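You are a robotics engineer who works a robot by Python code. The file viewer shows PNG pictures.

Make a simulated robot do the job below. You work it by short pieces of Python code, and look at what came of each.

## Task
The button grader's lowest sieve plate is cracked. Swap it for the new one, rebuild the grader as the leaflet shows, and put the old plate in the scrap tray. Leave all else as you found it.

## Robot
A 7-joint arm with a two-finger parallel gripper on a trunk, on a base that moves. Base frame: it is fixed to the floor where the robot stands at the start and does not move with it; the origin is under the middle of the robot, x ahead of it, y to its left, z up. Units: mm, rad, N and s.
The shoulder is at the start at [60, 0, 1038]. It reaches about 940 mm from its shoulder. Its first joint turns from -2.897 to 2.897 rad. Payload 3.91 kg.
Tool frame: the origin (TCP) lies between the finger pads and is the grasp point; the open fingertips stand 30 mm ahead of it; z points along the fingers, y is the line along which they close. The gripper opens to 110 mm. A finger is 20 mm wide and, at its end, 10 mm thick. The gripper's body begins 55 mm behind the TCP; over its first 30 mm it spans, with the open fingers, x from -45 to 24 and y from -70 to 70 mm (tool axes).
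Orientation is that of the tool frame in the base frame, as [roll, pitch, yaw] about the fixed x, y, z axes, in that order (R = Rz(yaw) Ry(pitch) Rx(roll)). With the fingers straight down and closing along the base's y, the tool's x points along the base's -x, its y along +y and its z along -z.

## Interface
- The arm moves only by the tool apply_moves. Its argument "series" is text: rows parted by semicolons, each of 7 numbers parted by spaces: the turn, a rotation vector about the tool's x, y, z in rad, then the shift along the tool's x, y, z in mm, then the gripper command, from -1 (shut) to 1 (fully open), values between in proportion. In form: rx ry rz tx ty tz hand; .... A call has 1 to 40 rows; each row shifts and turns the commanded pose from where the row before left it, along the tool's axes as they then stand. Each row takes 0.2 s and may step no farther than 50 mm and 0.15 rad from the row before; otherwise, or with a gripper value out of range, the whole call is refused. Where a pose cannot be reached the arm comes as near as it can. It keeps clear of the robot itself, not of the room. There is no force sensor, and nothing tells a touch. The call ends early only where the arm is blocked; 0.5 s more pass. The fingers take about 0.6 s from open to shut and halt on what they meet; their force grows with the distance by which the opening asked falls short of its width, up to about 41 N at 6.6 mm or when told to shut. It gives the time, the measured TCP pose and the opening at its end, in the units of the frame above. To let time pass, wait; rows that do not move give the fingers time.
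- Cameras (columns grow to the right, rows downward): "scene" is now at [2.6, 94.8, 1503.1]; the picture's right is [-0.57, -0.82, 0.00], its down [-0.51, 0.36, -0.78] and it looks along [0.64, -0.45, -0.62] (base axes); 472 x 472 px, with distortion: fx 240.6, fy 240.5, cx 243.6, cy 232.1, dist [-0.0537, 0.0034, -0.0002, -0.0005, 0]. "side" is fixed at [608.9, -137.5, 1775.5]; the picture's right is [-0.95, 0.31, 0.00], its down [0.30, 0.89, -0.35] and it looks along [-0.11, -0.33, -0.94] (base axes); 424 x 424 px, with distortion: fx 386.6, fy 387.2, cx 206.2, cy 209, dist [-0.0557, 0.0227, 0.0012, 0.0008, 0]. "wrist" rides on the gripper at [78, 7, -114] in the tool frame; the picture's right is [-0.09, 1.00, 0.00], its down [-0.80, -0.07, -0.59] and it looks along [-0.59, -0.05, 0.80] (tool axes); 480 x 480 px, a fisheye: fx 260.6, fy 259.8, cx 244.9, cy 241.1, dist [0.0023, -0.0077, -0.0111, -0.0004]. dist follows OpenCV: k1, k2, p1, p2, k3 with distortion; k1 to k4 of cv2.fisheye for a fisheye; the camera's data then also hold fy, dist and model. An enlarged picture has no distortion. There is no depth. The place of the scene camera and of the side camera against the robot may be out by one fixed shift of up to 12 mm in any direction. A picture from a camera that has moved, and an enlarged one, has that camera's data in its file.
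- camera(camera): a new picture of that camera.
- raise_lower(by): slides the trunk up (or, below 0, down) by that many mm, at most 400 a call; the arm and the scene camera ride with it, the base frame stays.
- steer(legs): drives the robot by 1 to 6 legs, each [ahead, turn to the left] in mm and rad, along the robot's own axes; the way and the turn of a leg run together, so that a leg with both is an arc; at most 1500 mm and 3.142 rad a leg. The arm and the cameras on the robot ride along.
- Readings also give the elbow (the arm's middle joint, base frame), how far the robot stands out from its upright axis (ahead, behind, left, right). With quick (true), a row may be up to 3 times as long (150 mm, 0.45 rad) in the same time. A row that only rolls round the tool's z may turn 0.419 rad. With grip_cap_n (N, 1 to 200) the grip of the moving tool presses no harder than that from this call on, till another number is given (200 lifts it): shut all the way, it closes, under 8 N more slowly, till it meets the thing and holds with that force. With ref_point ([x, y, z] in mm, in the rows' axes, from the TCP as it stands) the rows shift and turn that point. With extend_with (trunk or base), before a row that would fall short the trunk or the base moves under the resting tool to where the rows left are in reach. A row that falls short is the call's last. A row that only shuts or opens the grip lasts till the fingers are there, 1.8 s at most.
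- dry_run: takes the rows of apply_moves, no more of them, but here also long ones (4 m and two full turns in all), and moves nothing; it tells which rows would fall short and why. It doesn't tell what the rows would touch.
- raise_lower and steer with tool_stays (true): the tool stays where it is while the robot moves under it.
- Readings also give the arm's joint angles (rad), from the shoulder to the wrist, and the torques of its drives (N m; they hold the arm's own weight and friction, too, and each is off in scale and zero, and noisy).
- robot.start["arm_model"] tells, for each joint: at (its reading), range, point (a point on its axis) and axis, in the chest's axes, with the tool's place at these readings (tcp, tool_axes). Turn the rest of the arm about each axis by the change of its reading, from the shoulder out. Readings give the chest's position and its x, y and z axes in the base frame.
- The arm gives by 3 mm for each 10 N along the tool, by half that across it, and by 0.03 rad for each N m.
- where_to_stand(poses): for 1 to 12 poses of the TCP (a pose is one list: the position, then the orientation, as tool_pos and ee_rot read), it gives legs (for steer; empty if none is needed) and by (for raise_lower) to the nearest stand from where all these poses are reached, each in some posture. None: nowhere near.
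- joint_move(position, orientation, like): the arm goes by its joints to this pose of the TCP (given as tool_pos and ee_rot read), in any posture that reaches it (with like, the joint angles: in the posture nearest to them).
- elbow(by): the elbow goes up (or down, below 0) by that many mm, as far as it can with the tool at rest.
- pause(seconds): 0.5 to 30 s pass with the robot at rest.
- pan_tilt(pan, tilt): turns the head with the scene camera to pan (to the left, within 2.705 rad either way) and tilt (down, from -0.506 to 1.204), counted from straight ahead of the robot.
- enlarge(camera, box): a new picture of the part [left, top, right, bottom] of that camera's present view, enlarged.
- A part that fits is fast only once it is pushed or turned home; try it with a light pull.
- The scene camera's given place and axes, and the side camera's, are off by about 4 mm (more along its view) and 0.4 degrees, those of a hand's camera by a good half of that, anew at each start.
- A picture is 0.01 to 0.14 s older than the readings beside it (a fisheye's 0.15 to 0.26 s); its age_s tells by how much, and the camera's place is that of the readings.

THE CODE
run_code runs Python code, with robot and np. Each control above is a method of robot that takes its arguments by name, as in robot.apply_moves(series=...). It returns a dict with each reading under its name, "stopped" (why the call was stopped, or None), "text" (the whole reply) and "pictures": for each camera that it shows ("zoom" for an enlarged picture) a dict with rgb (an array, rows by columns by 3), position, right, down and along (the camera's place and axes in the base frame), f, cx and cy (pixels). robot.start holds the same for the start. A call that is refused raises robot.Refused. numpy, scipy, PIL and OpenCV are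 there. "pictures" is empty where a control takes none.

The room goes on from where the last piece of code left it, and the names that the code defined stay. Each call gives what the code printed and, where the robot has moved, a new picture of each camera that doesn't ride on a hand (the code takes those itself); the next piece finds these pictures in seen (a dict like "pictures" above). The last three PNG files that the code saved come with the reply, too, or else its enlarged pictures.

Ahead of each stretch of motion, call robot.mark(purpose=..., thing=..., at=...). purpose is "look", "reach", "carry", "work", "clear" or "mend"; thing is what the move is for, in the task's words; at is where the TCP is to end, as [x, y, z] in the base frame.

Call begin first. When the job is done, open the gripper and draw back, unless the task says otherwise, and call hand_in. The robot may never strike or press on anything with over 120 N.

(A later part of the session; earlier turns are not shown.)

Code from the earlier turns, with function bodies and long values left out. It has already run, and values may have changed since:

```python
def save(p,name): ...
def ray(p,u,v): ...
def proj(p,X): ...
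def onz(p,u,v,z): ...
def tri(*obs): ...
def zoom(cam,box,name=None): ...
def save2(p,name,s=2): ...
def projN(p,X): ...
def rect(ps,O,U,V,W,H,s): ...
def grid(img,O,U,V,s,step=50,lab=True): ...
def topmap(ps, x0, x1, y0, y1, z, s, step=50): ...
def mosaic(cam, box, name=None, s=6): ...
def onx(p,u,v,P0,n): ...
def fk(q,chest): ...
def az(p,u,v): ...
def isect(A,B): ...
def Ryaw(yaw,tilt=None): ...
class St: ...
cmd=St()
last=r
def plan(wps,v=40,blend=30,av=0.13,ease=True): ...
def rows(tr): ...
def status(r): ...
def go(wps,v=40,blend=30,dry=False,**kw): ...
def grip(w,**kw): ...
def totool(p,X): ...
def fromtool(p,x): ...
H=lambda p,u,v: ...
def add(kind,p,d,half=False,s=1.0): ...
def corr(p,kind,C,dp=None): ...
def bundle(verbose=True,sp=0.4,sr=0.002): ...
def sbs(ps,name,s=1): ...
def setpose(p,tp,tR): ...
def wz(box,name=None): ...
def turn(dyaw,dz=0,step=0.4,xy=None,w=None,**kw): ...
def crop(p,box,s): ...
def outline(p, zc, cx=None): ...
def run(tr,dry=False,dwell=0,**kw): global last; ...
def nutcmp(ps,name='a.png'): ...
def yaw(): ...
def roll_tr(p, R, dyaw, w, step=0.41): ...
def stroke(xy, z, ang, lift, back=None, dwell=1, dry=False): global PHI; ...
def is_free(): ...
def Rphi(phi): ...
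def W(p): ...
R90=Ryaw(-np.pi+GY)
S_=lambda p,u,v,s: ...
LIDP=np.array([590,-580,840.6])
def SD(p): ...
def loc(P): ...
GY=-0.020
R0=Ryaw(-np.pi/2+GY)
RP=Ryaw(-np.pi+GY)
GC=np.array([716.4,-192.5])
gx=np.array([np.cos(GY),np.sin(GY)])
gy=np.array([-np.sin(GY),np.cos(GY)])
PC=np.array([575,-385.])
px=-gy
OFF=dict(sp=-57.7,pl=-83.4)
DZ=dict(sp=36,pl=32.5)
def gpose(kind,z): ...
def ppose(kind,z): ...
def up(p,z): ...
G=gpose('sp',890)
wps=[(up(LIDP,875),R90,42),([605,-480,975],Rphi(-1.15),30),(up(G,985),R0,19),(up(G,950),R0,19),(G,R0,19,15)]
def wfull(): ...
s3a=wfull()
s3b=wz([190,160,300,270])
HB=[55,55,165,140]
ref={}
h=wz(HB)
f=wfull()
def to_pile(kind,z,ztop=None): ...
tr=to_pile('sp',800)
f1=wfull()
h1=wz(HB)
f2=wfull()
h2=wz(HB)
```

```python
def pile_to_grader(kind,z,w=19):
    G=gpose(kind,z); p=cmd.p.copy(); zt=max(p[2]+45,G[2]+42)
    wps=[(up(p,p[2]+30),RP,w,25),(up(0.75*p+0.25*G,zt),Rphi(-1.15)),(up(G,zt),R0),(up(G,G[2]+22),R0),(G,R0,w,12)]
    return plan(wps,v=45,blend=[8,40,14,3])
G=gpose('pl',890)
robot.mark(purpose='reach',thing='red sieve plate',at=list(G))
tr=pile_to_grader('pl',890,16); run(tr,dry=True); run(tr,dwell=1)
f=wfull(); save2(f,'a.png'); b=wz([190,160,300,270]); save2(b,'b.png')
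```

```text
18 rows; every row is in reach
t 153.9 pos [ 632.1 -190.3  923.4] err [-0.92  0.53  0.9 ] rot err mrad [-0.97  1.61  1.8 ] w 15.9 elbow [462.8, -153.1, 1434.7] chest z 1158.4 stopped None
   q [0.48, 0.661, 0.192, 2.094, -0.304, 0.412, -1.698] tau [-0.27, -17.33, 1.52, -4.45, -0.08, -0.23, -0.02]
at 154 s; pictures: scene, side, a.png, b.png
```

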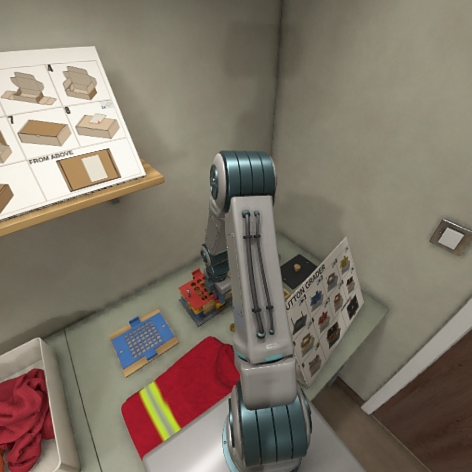

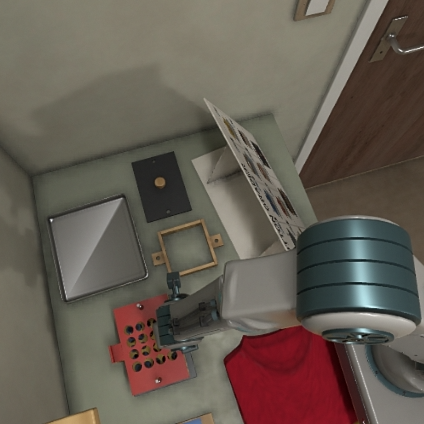

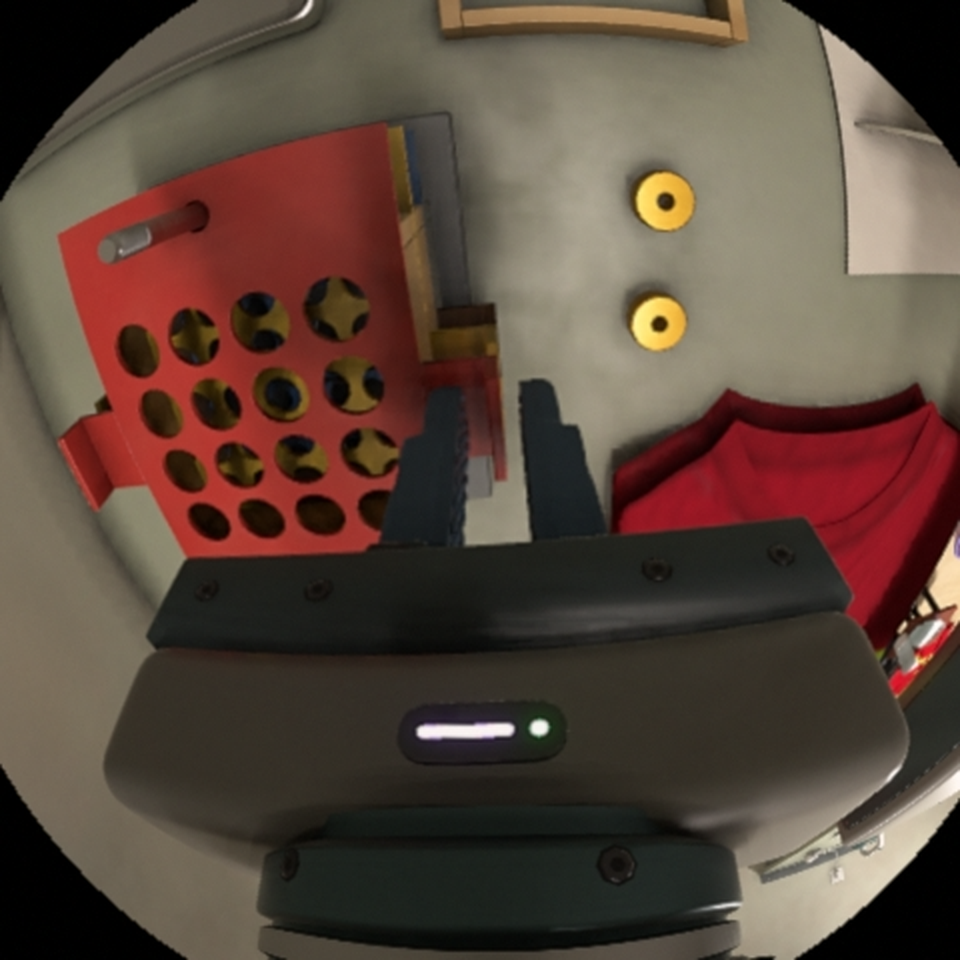

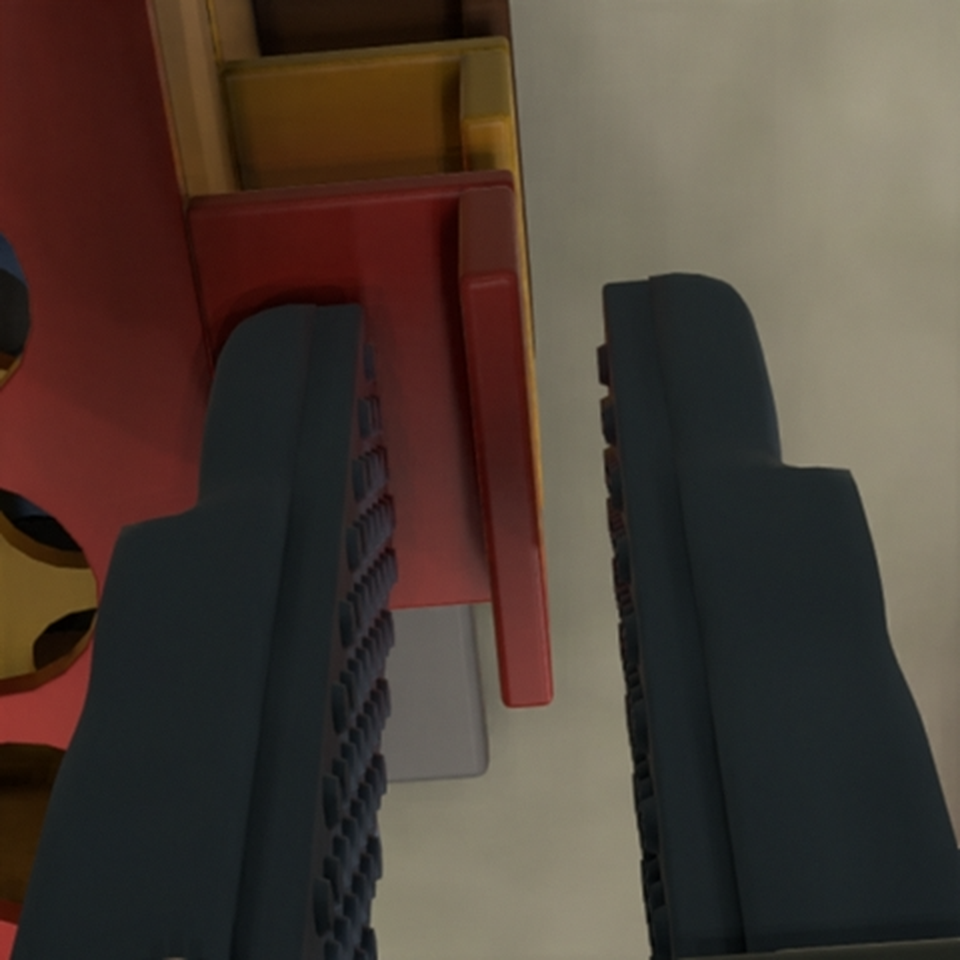

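```python
for uv in [(463,278),(517,275),(504,706),(553,703)]: print(totool(b,onz(*H(W(b),*uv),905.5)))
G=G+[-0.5,0,0]; GR=dict(red=G.copy(),sp3=gpose('sp',890))
run([(G,R0,12),(G,R0,0)])
HP=[20,70,130,155]
ref['red']=wz(HP); ref['redf']=wfull()
robot.mark(purpose='carry',thing='red sieve plate',at=list(ppose('pl',828)))
go([(up(G,978),)],v=16,dwell=1)
h=wz(HP); f=wfull(); sbs([ref['red'],h],'a.png',1.6); sbs([ref['redf'],f],'b.png',1.6)
sc=mosaic('scene',[170,250,245,330],'c.png',s=10)
```

```text
[17.44 -0.64 17.  ]
[17.34  2.89 17.  ]
[-17.33  -0.79  17.  ]
[-17.38   2.88  17.  ]
t 154.7 pos [ 631.6 -190.   922.9] err [-0.92  0.83  0.4 ] rot err mrad [-0.99  0.61  1.8 ] w 3.3 elbow [462.8, -153.1, 1434.7] chest z 1158.4 stopped None
   q [0.478, 0.661, 0.192, 2.096, -0.305, 0.408, -1.696] tau [0.28, -18.1, 1.89, -4.15, 0.06, 0.0, -0.12]
t 156.3 pos [ 631.2 -188.6  977.3] err [-1.32  2.23 -0.7 ] rot err mrad [-0.89  5.61  0.79] w 3.3 elbow [427.4, -142.3, 1464.0] chest z 1158.4 stopped None
   q [0.531, 0.538, 0.255, 2.098, -0.262, 0.541, -1.735] tau [-0.63, -17.33, 1.79, -6.19, -0.04, -0.2, 0.06]
at 156 s; pictures: scene, side, a.png, b.png, c.png
```

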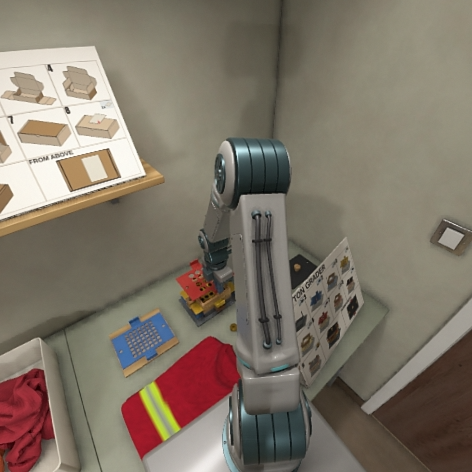

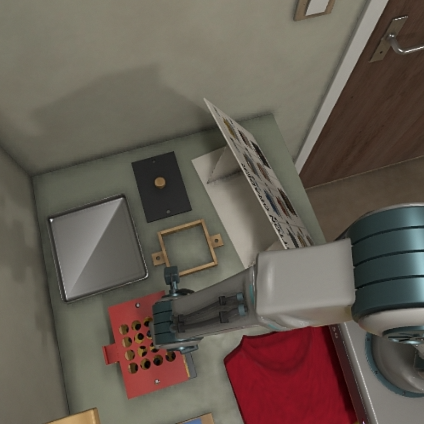

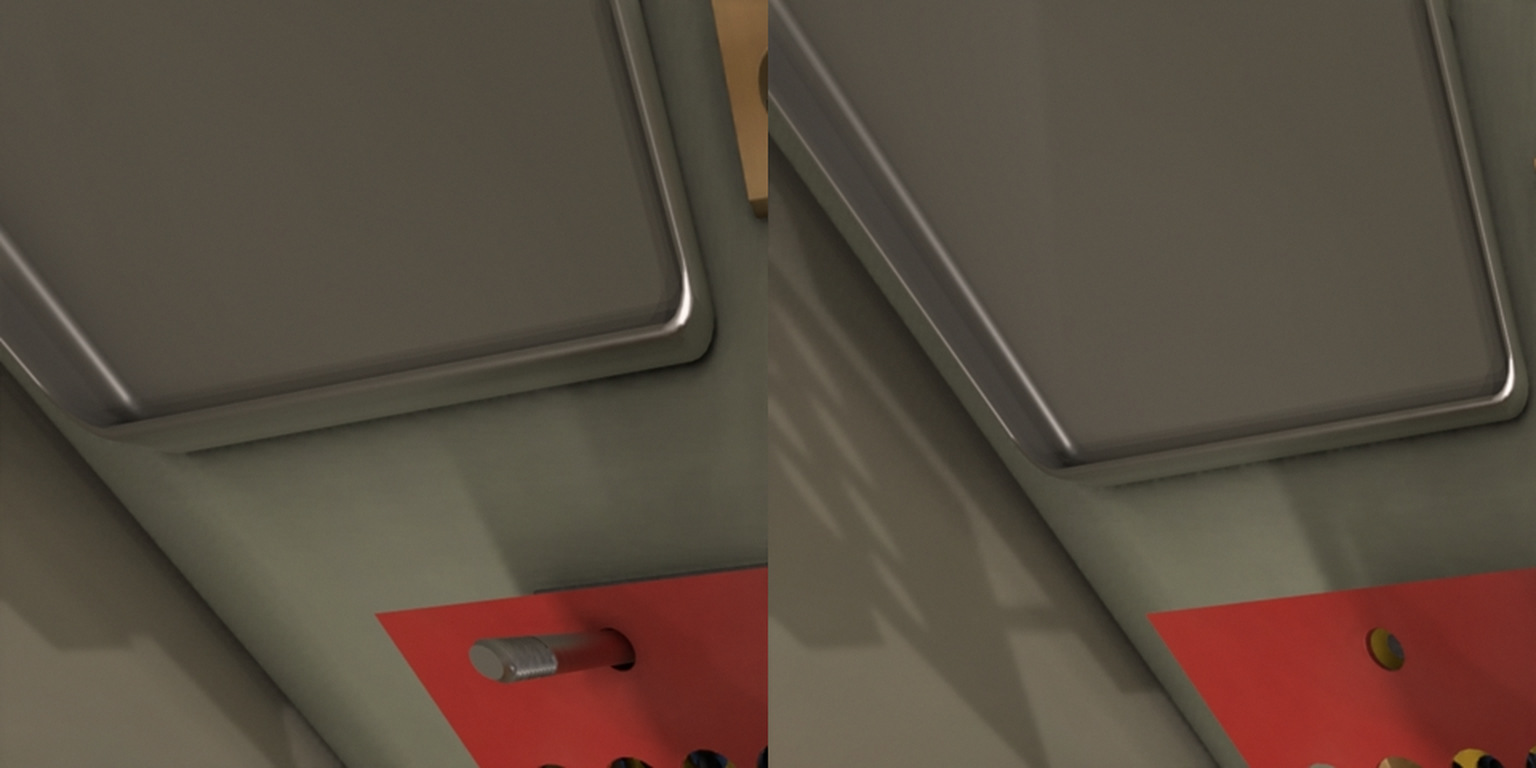

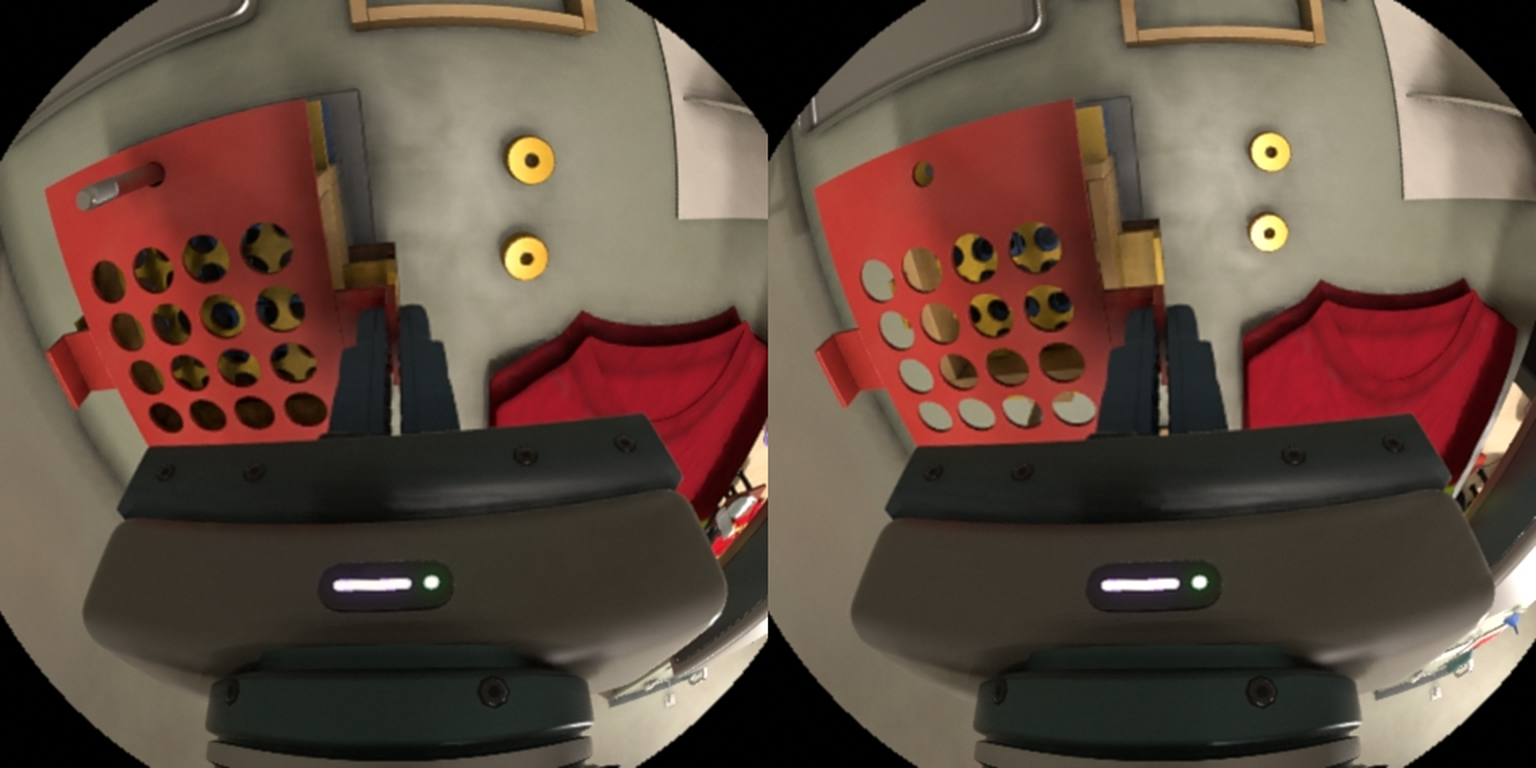

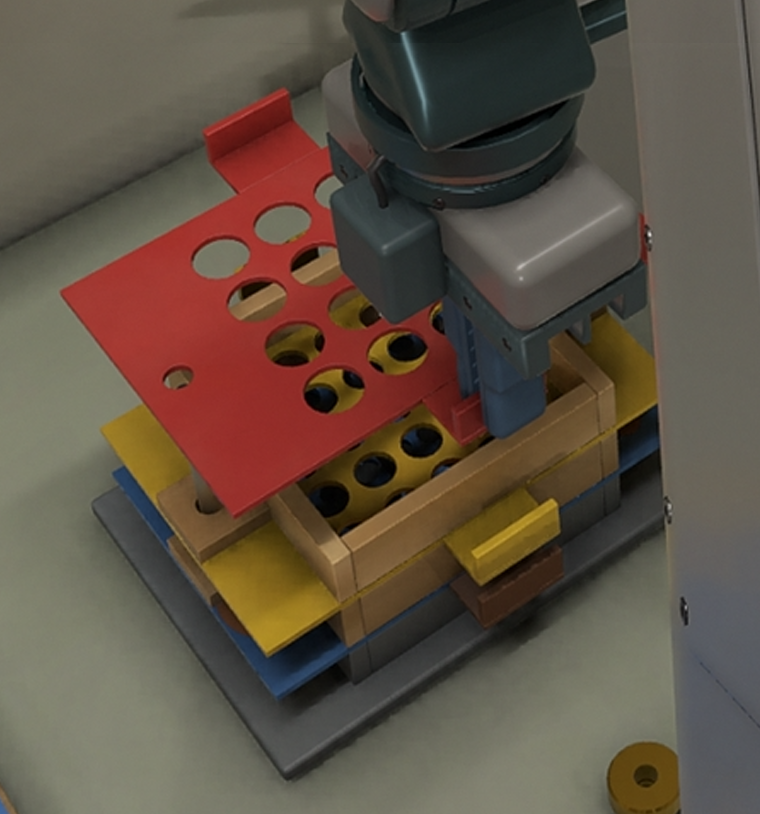

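```python
tr=to_pile('pl',828); run(tr,dry=True); run(tr,dwell=1)
f1=wfull()
robot.mark(purpose='clear',thing='red sieve plate',at=list(up(cmd.p,900)))
grip(16)
f2=wfull(); sbs([f1,f2],'b.png',1.6); PP=dict(sp3=ppose('sp',800),red=cmd.p.copy())
GC=GC+[-0.5,0]; 
```

```text
18 rows; every row is in reach
t 160.2 pos [ 574.8 -301.3  862.1] err [-1.87  0.32  1.6 ] rot err mrad [ 1.53 -3.03 -1.59] w 3.3 elbow [480.1, -200.9, 1389.9] chest z 1158.4 stopped None
   q [0.543, 0.817, -0.079, 2.032, 0.209, 0.3, -0.873] tau [0.08, -19.85, 0.15, -4.22, -0.01, -0.26, -0.02]
t 160.7 pos [ 574.9 -301.3  862. ] err [-1.77  0.32  1.5 ] rot err mrad [ 1.53 -3.03 -1.59] w 16.2 elbow [480.1, -200.9, 1389.9] chest z 1158.4 stopped None
   q [0.543, 0.817, -0.079, 2.03, 0.209, 0.3, -0.874] tau [-0.75, -19.85, -0.13, -3.54, 0.02, -0.22, 0.05]
at 161 s; pictures: scene, side, b.png
```

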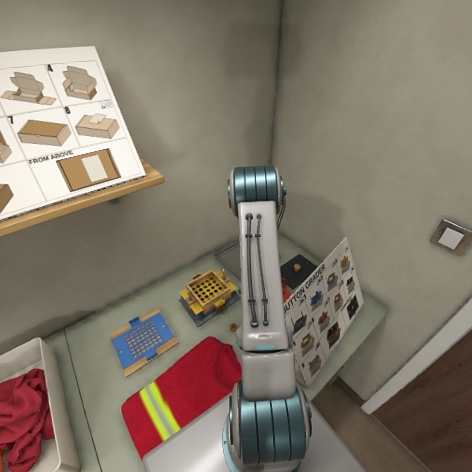

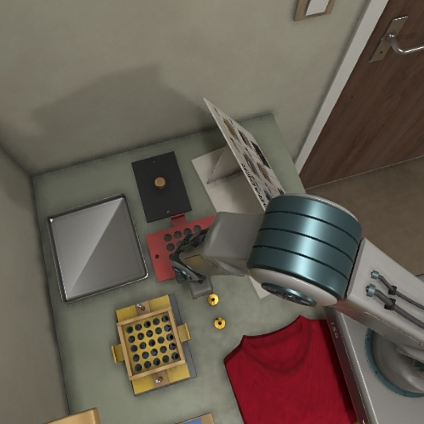

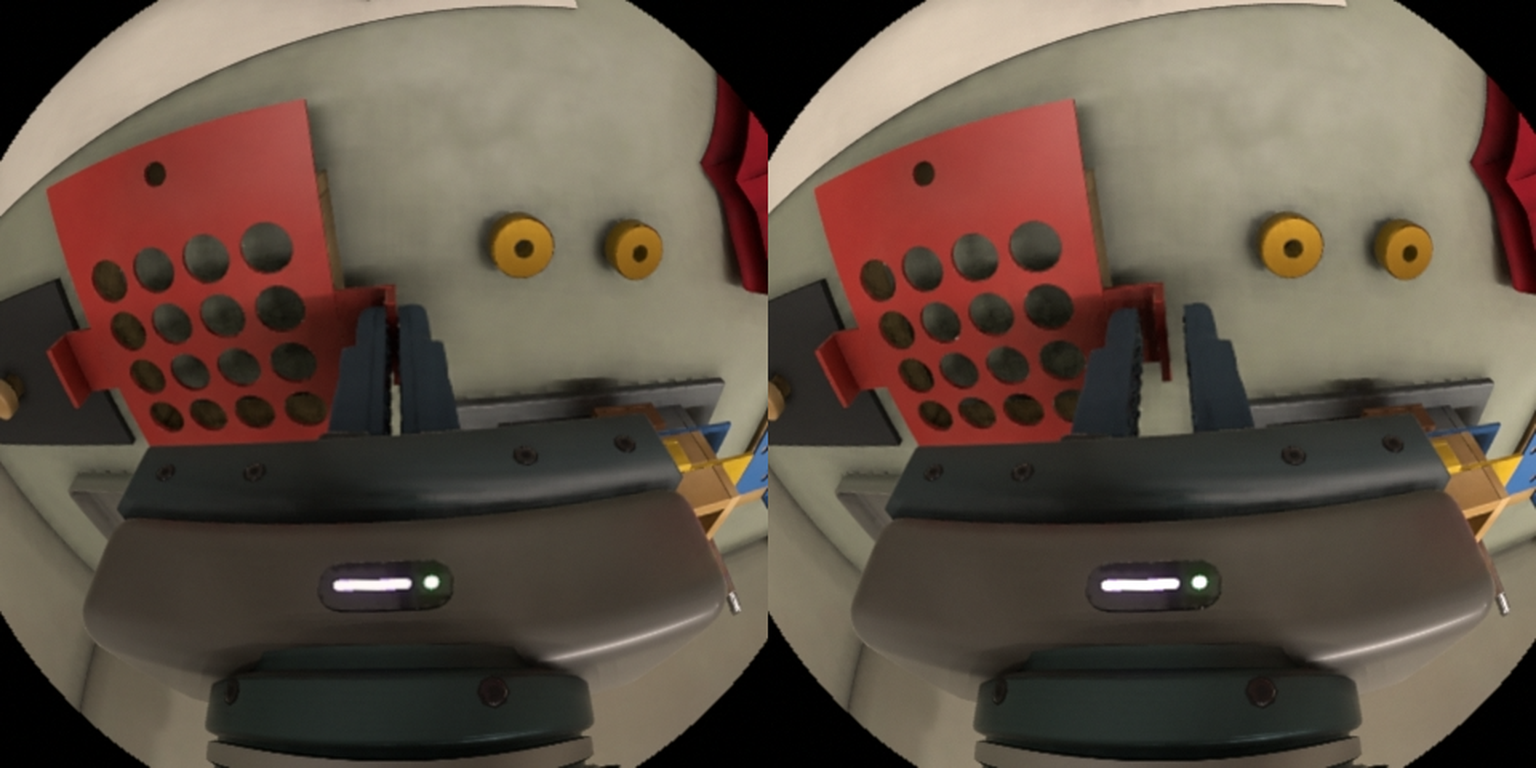

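```python
G=gpose('sp',862); GR['sp2']=G.copy()
robot.mark(purpose='reach',thing='middle spacer',at=list(G))
tr=pile_to_grader('sp',862,19); run(tr,dry=True); run(tr,dwell=1)
f=wfull(); b=wz([190,160,300,270]); sbs([f,b],'a.png',1.8)
```

```text
18 rows; every row is in reach
t 164.7 pos [ 657.6 -190.   898.1] err [-0.61  1.35  0.1 ] rot err mrad [-1.95  2.63 -0.21] w 19.3 elbow [487.3, -164.0, 1408.4] chest z 1158.4 stopped None
   q [0.461, 0.756, 0.202, 2.007, -0.358, 0.415, -1.634] tau [-0.74, -19.36, 1.53, -4.22, -0.06, -0.24, 0.05]
at 165 s; pictures: scene, side, a.png
```

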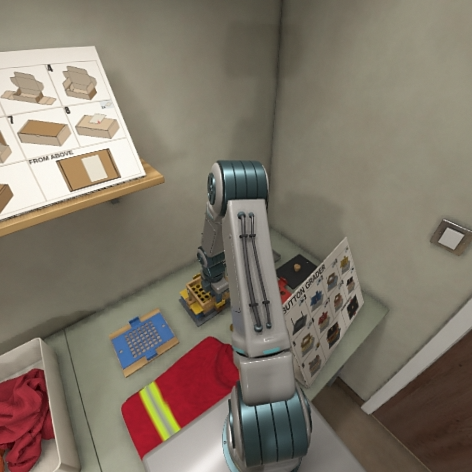

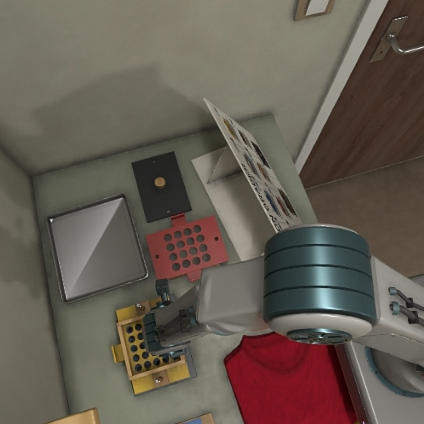

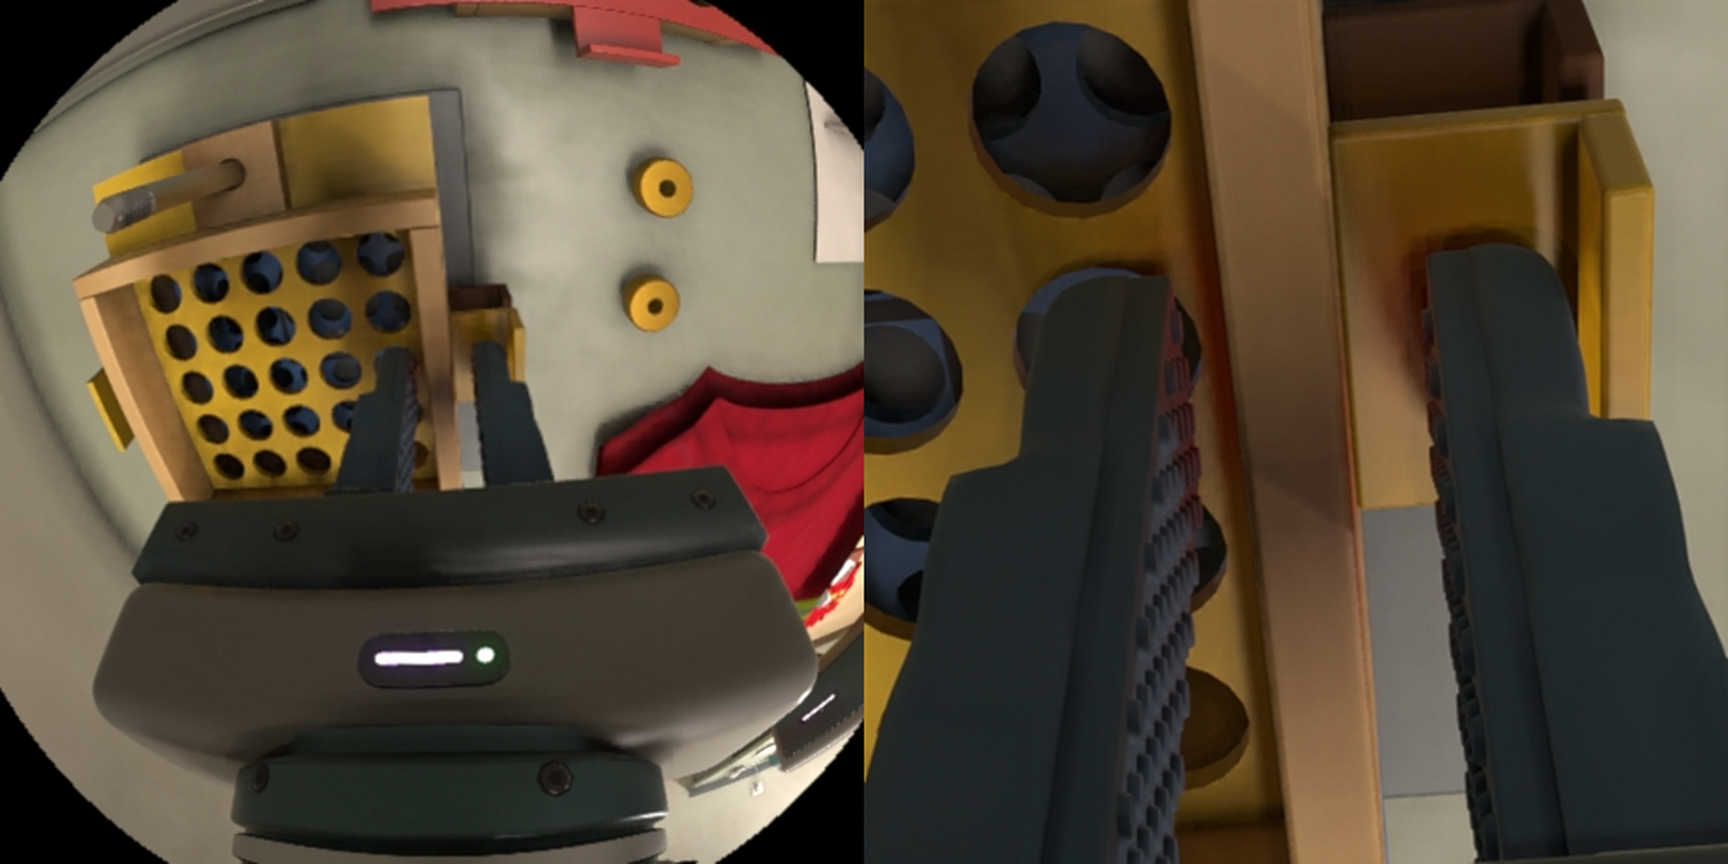

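```python
HB2=[35,70,165,150]
grip(0); ref['sp2']=wz(HB); ref['sp2f']=wfull()
robot.mark(purpose='carry',thing='middle spacer',at=list(ppose('sp',828)))
tr=to_pile('sp',827.5); run(tr,dry=True); run(tr,dwell=1); PP['sp2']=cmd.p.copy()
f1=wfull(); assert 5<last['width']<9
robot.mark(purpose='clear',thing='middle spacer',at=list(up(cmd.p,900)))
grip(19); f2=wfull()
G=gpose('pl',862)+[-0.3,0,0]; GR['yel']=G.copy()
robot.mark(purpose='reach',thing='yellow sieve plate',at=list(G))
tr=pile_to_grader('pl',862,17); tr[-1]=(G,R0,17); run(tr,dwell=1)
f=wfull(); b=wz([190,160,300,270]); sbs([f,b],'a.png',1.6); sbs([ref['sp2f'],f1,f2],'b.png',1.2)
```

```text
t 165.3 pos [ 657.5 -189.8  897.9] err [-0.71  1.55 -0.1 ] rot err mrad [-1.95  2.63 -0.21] w 7.0 elbow [487.3, -164.0, 1408.4] chest z 1158.4 stopped None
   q [0.461, 0.756, 0.202, 2.009, -0.358, 0.414, -1.632] tau [-0.63, -19.87, 1.57, -4.22, -0.04, -0.23, 0.06]
22 rows; every row is in reach
t 170.3 pos [ 577.2 -325.7  863.3] err [ 1.05  1.61 -0.2 ] rot err mrad [ 1.55 -2.03  2.41] w 6.9 elbow [470.7, -215.5, 1384.5] chest z 1157.3 stopped None
   q [0.599, 0.829, -0.059, 1.972, 0.133, 0.34, -0.845] tau [-0.55, -20.46, 0.1, -4.44, 0.02, -0.08, -0.01]
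t 170.9 pos [ 577.1 -325.7  863.3] err [ 0.95  1.61 -0.2 ] rot err mrad [ 1.55 -2.03  2.41] w 19.0 elbow [470.7, -215.5, 1384.5] chest z 1157.3 stopped None
   q [0.599, 0.831, -0.058, 1.972, 0.133, 0.342, -0.845] tau [-0.81, -20.59, 0.04, -3.75, 0.03, -0.24, 0.01]
t 174.9 pos [ 630.1 -188.5  893.7] err [-2.12  2.33 -0.8 ] rot err mrad [-4.03 -1.52  1.8 ] w 17.0 elbow [476.3, -161.6, 1416.8] chest z 1157.6 stopped None
   q [0.482, 0.73, 0.194, 2.094, -0.393, 0.351, -1.616] tau [-0.36, -19.05, 1.6, -4.18, -0.02, -0.15, 0.04]
at 175 s; pictures: scene, side, a.png, b.png
```

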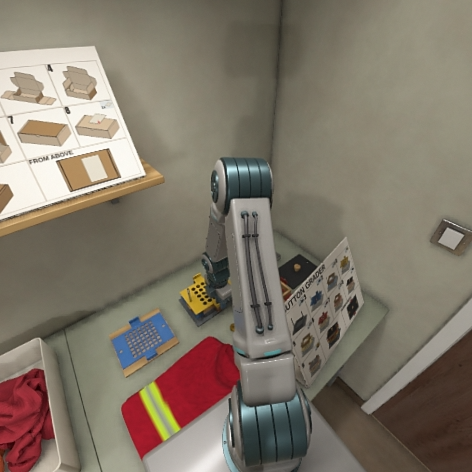

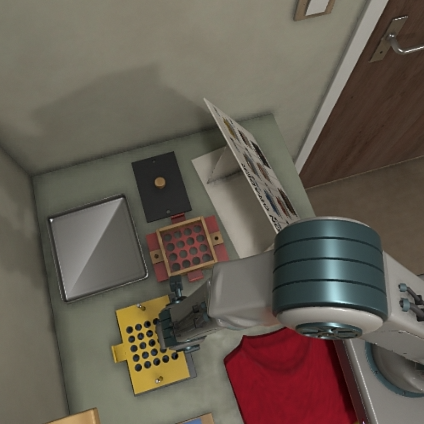

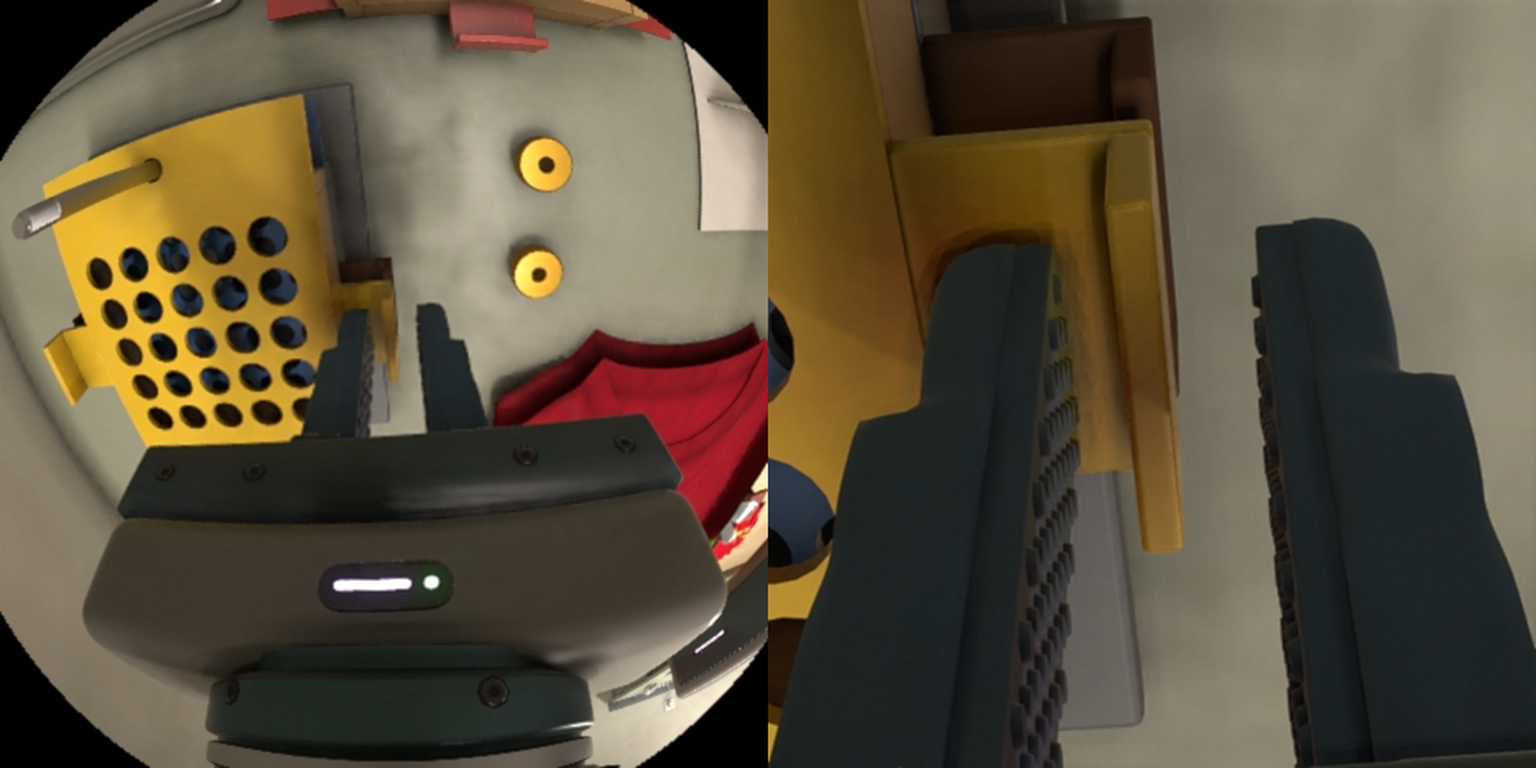

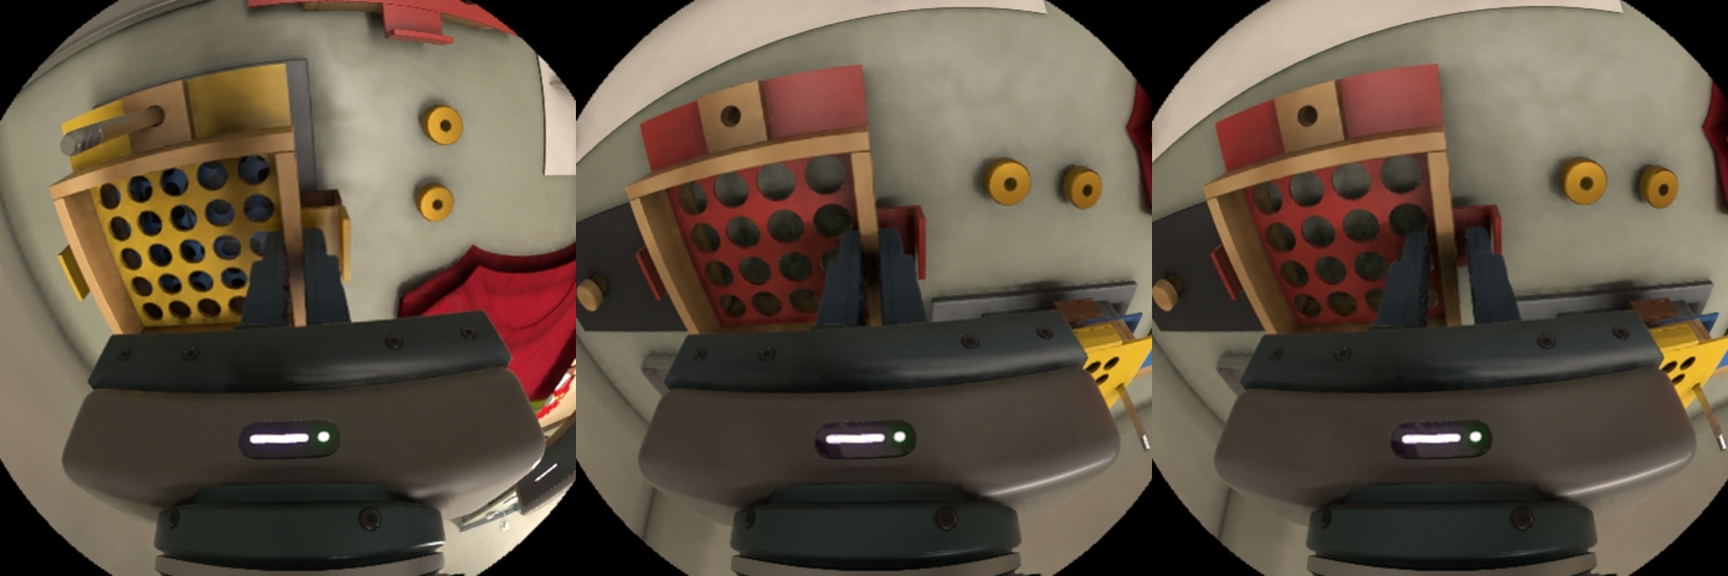

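```python
o=np.mean([totool(b,onz(*S_(W(b),*uv,1.6),877.5)) for uv in [(344,203),(383,200),(376,551),(414,549)]],0); print(o)
G=G+R0.apply([0,o[1],0]); GR['yel']=G.copy()
run([(G,R0,12),(G,R0,0)])
HP2=[5,85,135,175]
ref['yel']=wz(HP); ref['yelf']=wfull()
robot.mark(purpose='carry',thing='yellow sieve plate',at=list(ppose('pl',856)))
tr=to_pile('pl',855.3); run(tr,dwell=1); PP['yel']=cmd.p.copy()
f1=wfull(); assert 2<last['width']<5
robot.mark(purpose='clear',thing='yellow sieve plate',at=list(up(cmd.p,920)))
grip(16); f2=wfull()
G=gpose('sp',834); GR['sp1']=G.copy()
robot.mark(purpose='reach',thing='lowest spacer',at=list(G))
tr=pile_to_grader('sp',834,19); run(tr,dwell=1)
f=wfull(); b=wz([190,160,300,270]); sbs([f,b],'a.png',1.6); sbs([ref['yelf'],f1,f2],'b.png',1.2)
```

```text
[ 1.87 -1.21 17.  ]
t 175.6 pos [ 631.1 -188.8  894.7] err [-2.33  2.06  0.2 ] rot err mrad [-4.03 -1.51  0.8 ] w 3.3 elbow [477.0, -161.0, 1415.1] chest z 1157.6 stopped None
   q [0.48, 0.73, 0.195, 2.089, -0.393, 0.354, -1.616] tau [-0.14, -18.44, 1.69, -3.81, -0.02, -0.23, -0.01]
t 180.2 pos [ 575.4 -301.3  889. ] err [-1.27  0.32  1.2 ] rot err mrad [-1.53  3.03 -0.59] w 3.3 elbow [465.4, -193.6, 1409.8] chest z 1157.6 stopped None
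   q [0.56, 0.752, -0.051, 2.044, 0.089, 0.349, -0.763] tau [-0.06, -18.47, 0.55, -3.93, 0.0, 0.09, -0.09]
t 180.7 pos [ 575.5 -300.9  888.9] err [-1.17  0.72  1.1 ] rot err mrad [-0.5   5.01  3.41] w 16.4 elbow [465.4, -193.6, 1409.8] chest z 1157.6 stopped None
   q [0.562, 0.752, -0.051, 2.044, 0.089, 0.349, -0.764] tau [0.04, -19.18, 0.39, -3.88, 0.02, -0.18, -0.05]
t 184.7 pos [ 657.5 -189.3  872.7] err [-0.71  2.05  2.7 ] rot err mrad [-2.01 -0.55 -0.2 ] w 19.0 elbow [497.3, -171.1, 1389.5] chest z 1157.7 stopped None
   q [0.475, 0.82, 0.218, 1.995, -0.452, 0.374, -1.55] tau [-0.43, -20.24, 1.92, -3.75, -0.02, -0.23, 0.03]
at 185 s; pictures: scene, side, a.png, b.png
```

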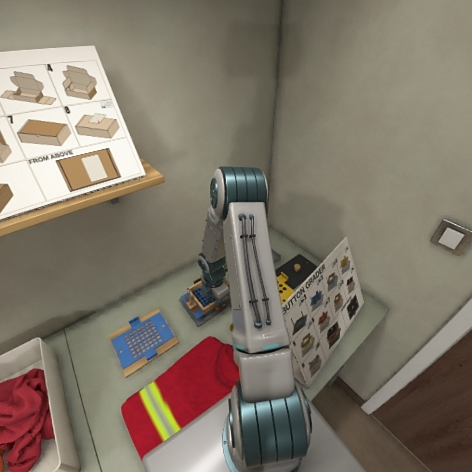

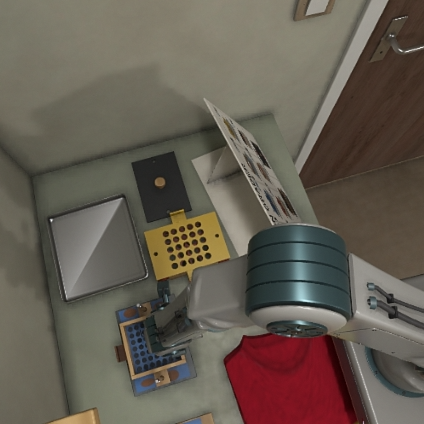

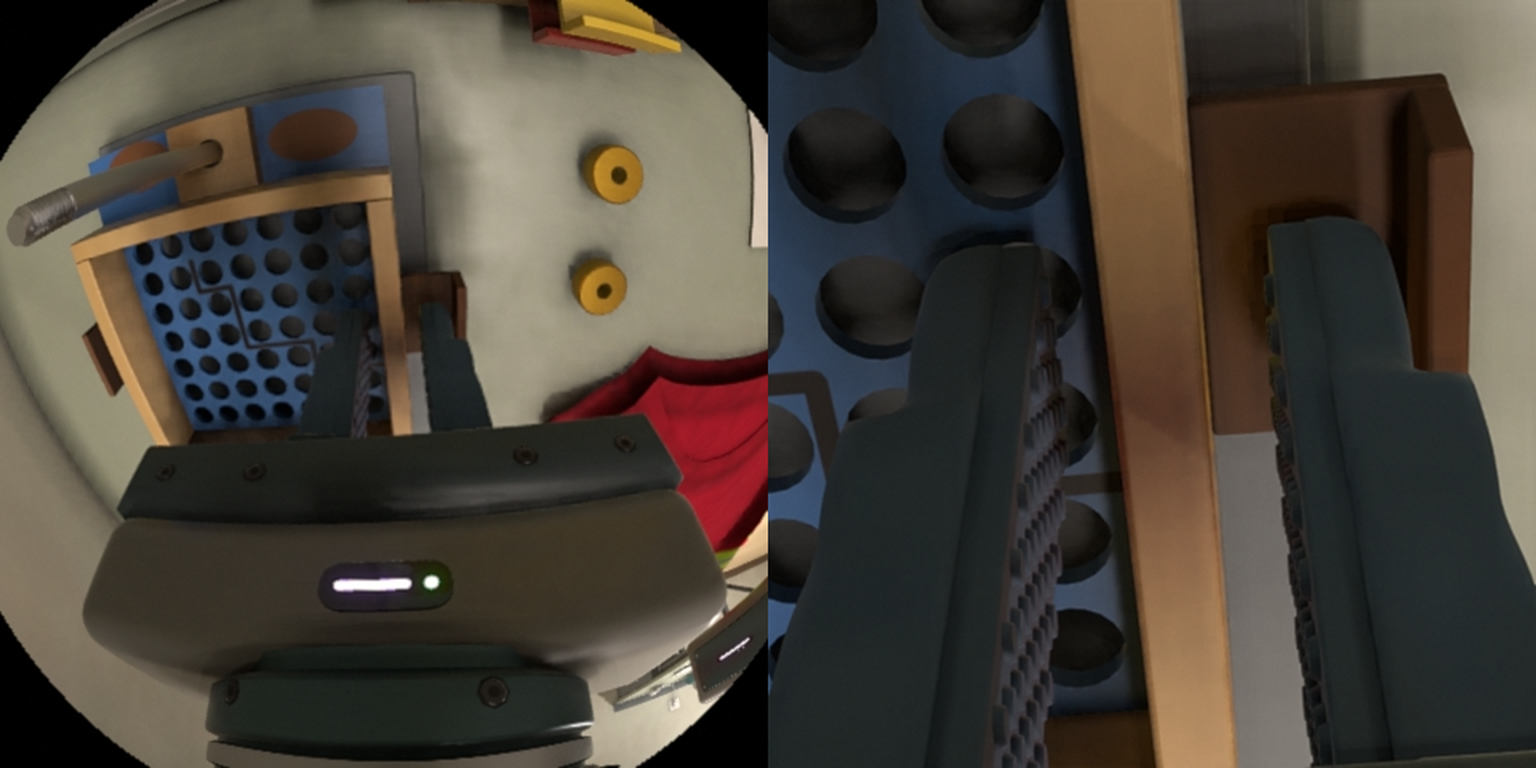

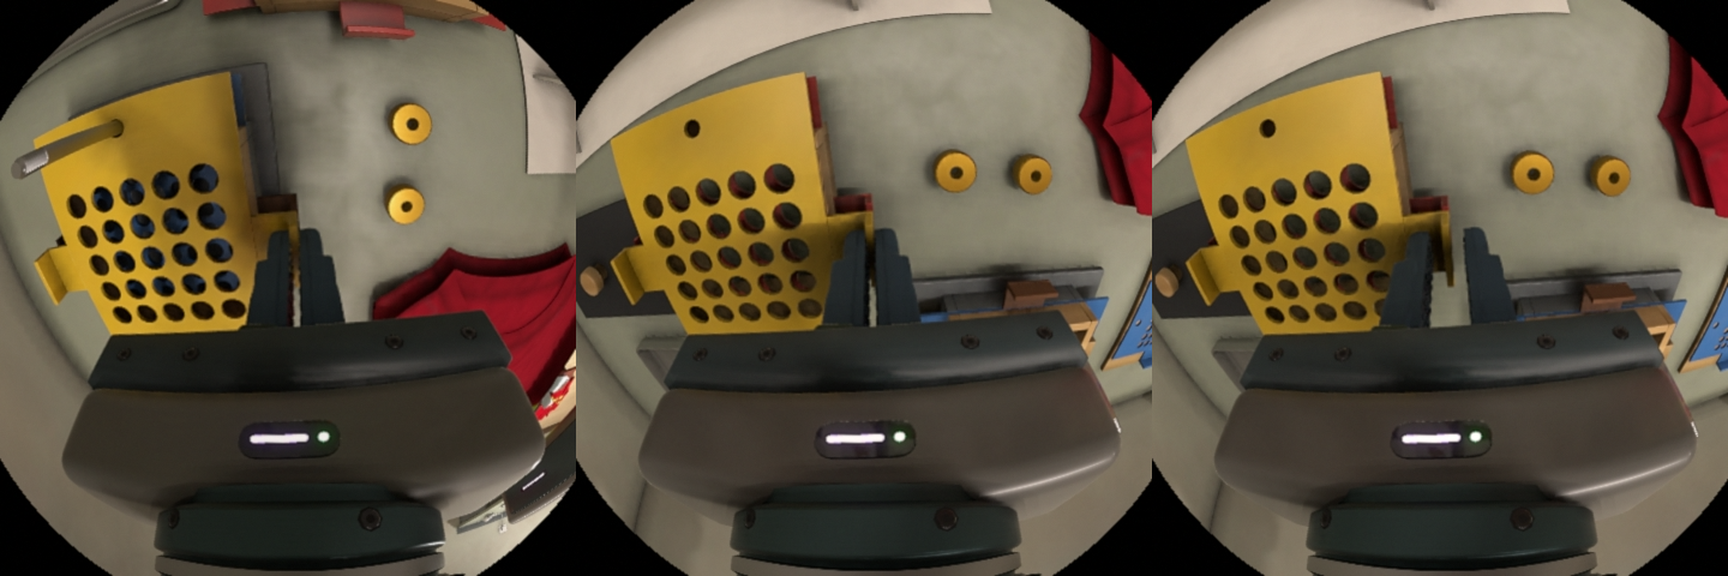

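```python
grip(0); ref['sp1']=wz(HB); ref['sp1f']=wfull()
robot.mark(purpose='carry',thing='lowest spacer',at=list(ppose('sp',856)))
tr=to_pile('sp',855.3); run(tr,dwell=1); PP['sp1']=cmd.p.copy()
f1=wfull(); assert 5<last['width']<9
robot.mark(purpose='clear',thing='lowest spacer',at=list(up(cmd.p,930)))
grip(19); f2=wfull()
sdG=mosaic('side',[100,282,205,402],'c.png',s=8)
G=gpose('pl',834)+[0.3,-1.0,0]; GR['old']=G.copy()
robot.mark(purpose='reach',thing='old sieve plate',at=list(G))
p=cmd.p.copy()
wps=[(up(p,p[2]+32),RP,19,25),(up(0.7*p+0.3*G,932),Rphi(-1.1)),(up(G,915),R0,17),(up(G,G[2]+22),R0),(G,R0,17,12)]
go(wps,v=45,blend=[8,40,14,3],dwell=1)
f=wfull(); b=wz([190,160,300,270]); sbs([f,b],'a.png',1.6); sbs([ref['sp1f'],f1,f2],'b.png',1.2)
```

```text
t 185.3 pos [ 657.2 -189.2  872.9] err [-1.01  2.15  2.9 ] rot err mrad [-2.01 -0.55 -0.2 ] w 7.2 elbow [497.3, -171.1, 1389.5] chest z 1157.7 stopped None
   q [0.473, 0.819, 0.218, 1.995, -0.452, 0.374, -1.548] tau [0.13, -19.78, 2.38, -3.92, 0.05, -0.08, -0.09]
t 190.5 pos [ 574.5 -325.9  892.2] err [-1.65  1.41  0.9 ] rot err mrad [0.61 0.99 1.41] w 7.2 elbow [454.7, -204.7, 1408.2] chest z 1157.6 stopped None
   q [0.621, 0.761, -0.031, 1.988, 0.056, 0.394, -0.777] tau [-0.39, -19.52, 0.54, -4.14, -0.03, -0.08, -0.05]
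t 191.1 pos [ 573.4 -326.8  892.6] err [-2.75  0.51  1.3 ] rot err mrad [0.61 0.99 1.41] w 18.9 elbow [454.9, -208.1, 1406.0] chest z 1157.5 stopped None
   q [0.625, 0.764, -0.031, 1.988, 0.056, 0.393, -0.778] tau [-0.27, -19.69, 0.54, -4.08, 0.02, -0.21, -0.03]
t 195.2 pos [ 633.  -189.8  865.7] err [ 0.18  2.03 -0.8 ] rot err mrad [ 1.08  3.57 -4.2 ] w 17.9 elbow [490.5, -179.5, 1392.9] chest z 1157.6 stopped None
   q [0.504, 0.808, 0.218, 2.065, -0.515, 0.323, -1.504] tau [-0.63, -19.53, 1.79, -3.54, -0.01, -0.24, -0.01]
at 195 s; pictures: scene, side, c.png, a.png, b.png
```

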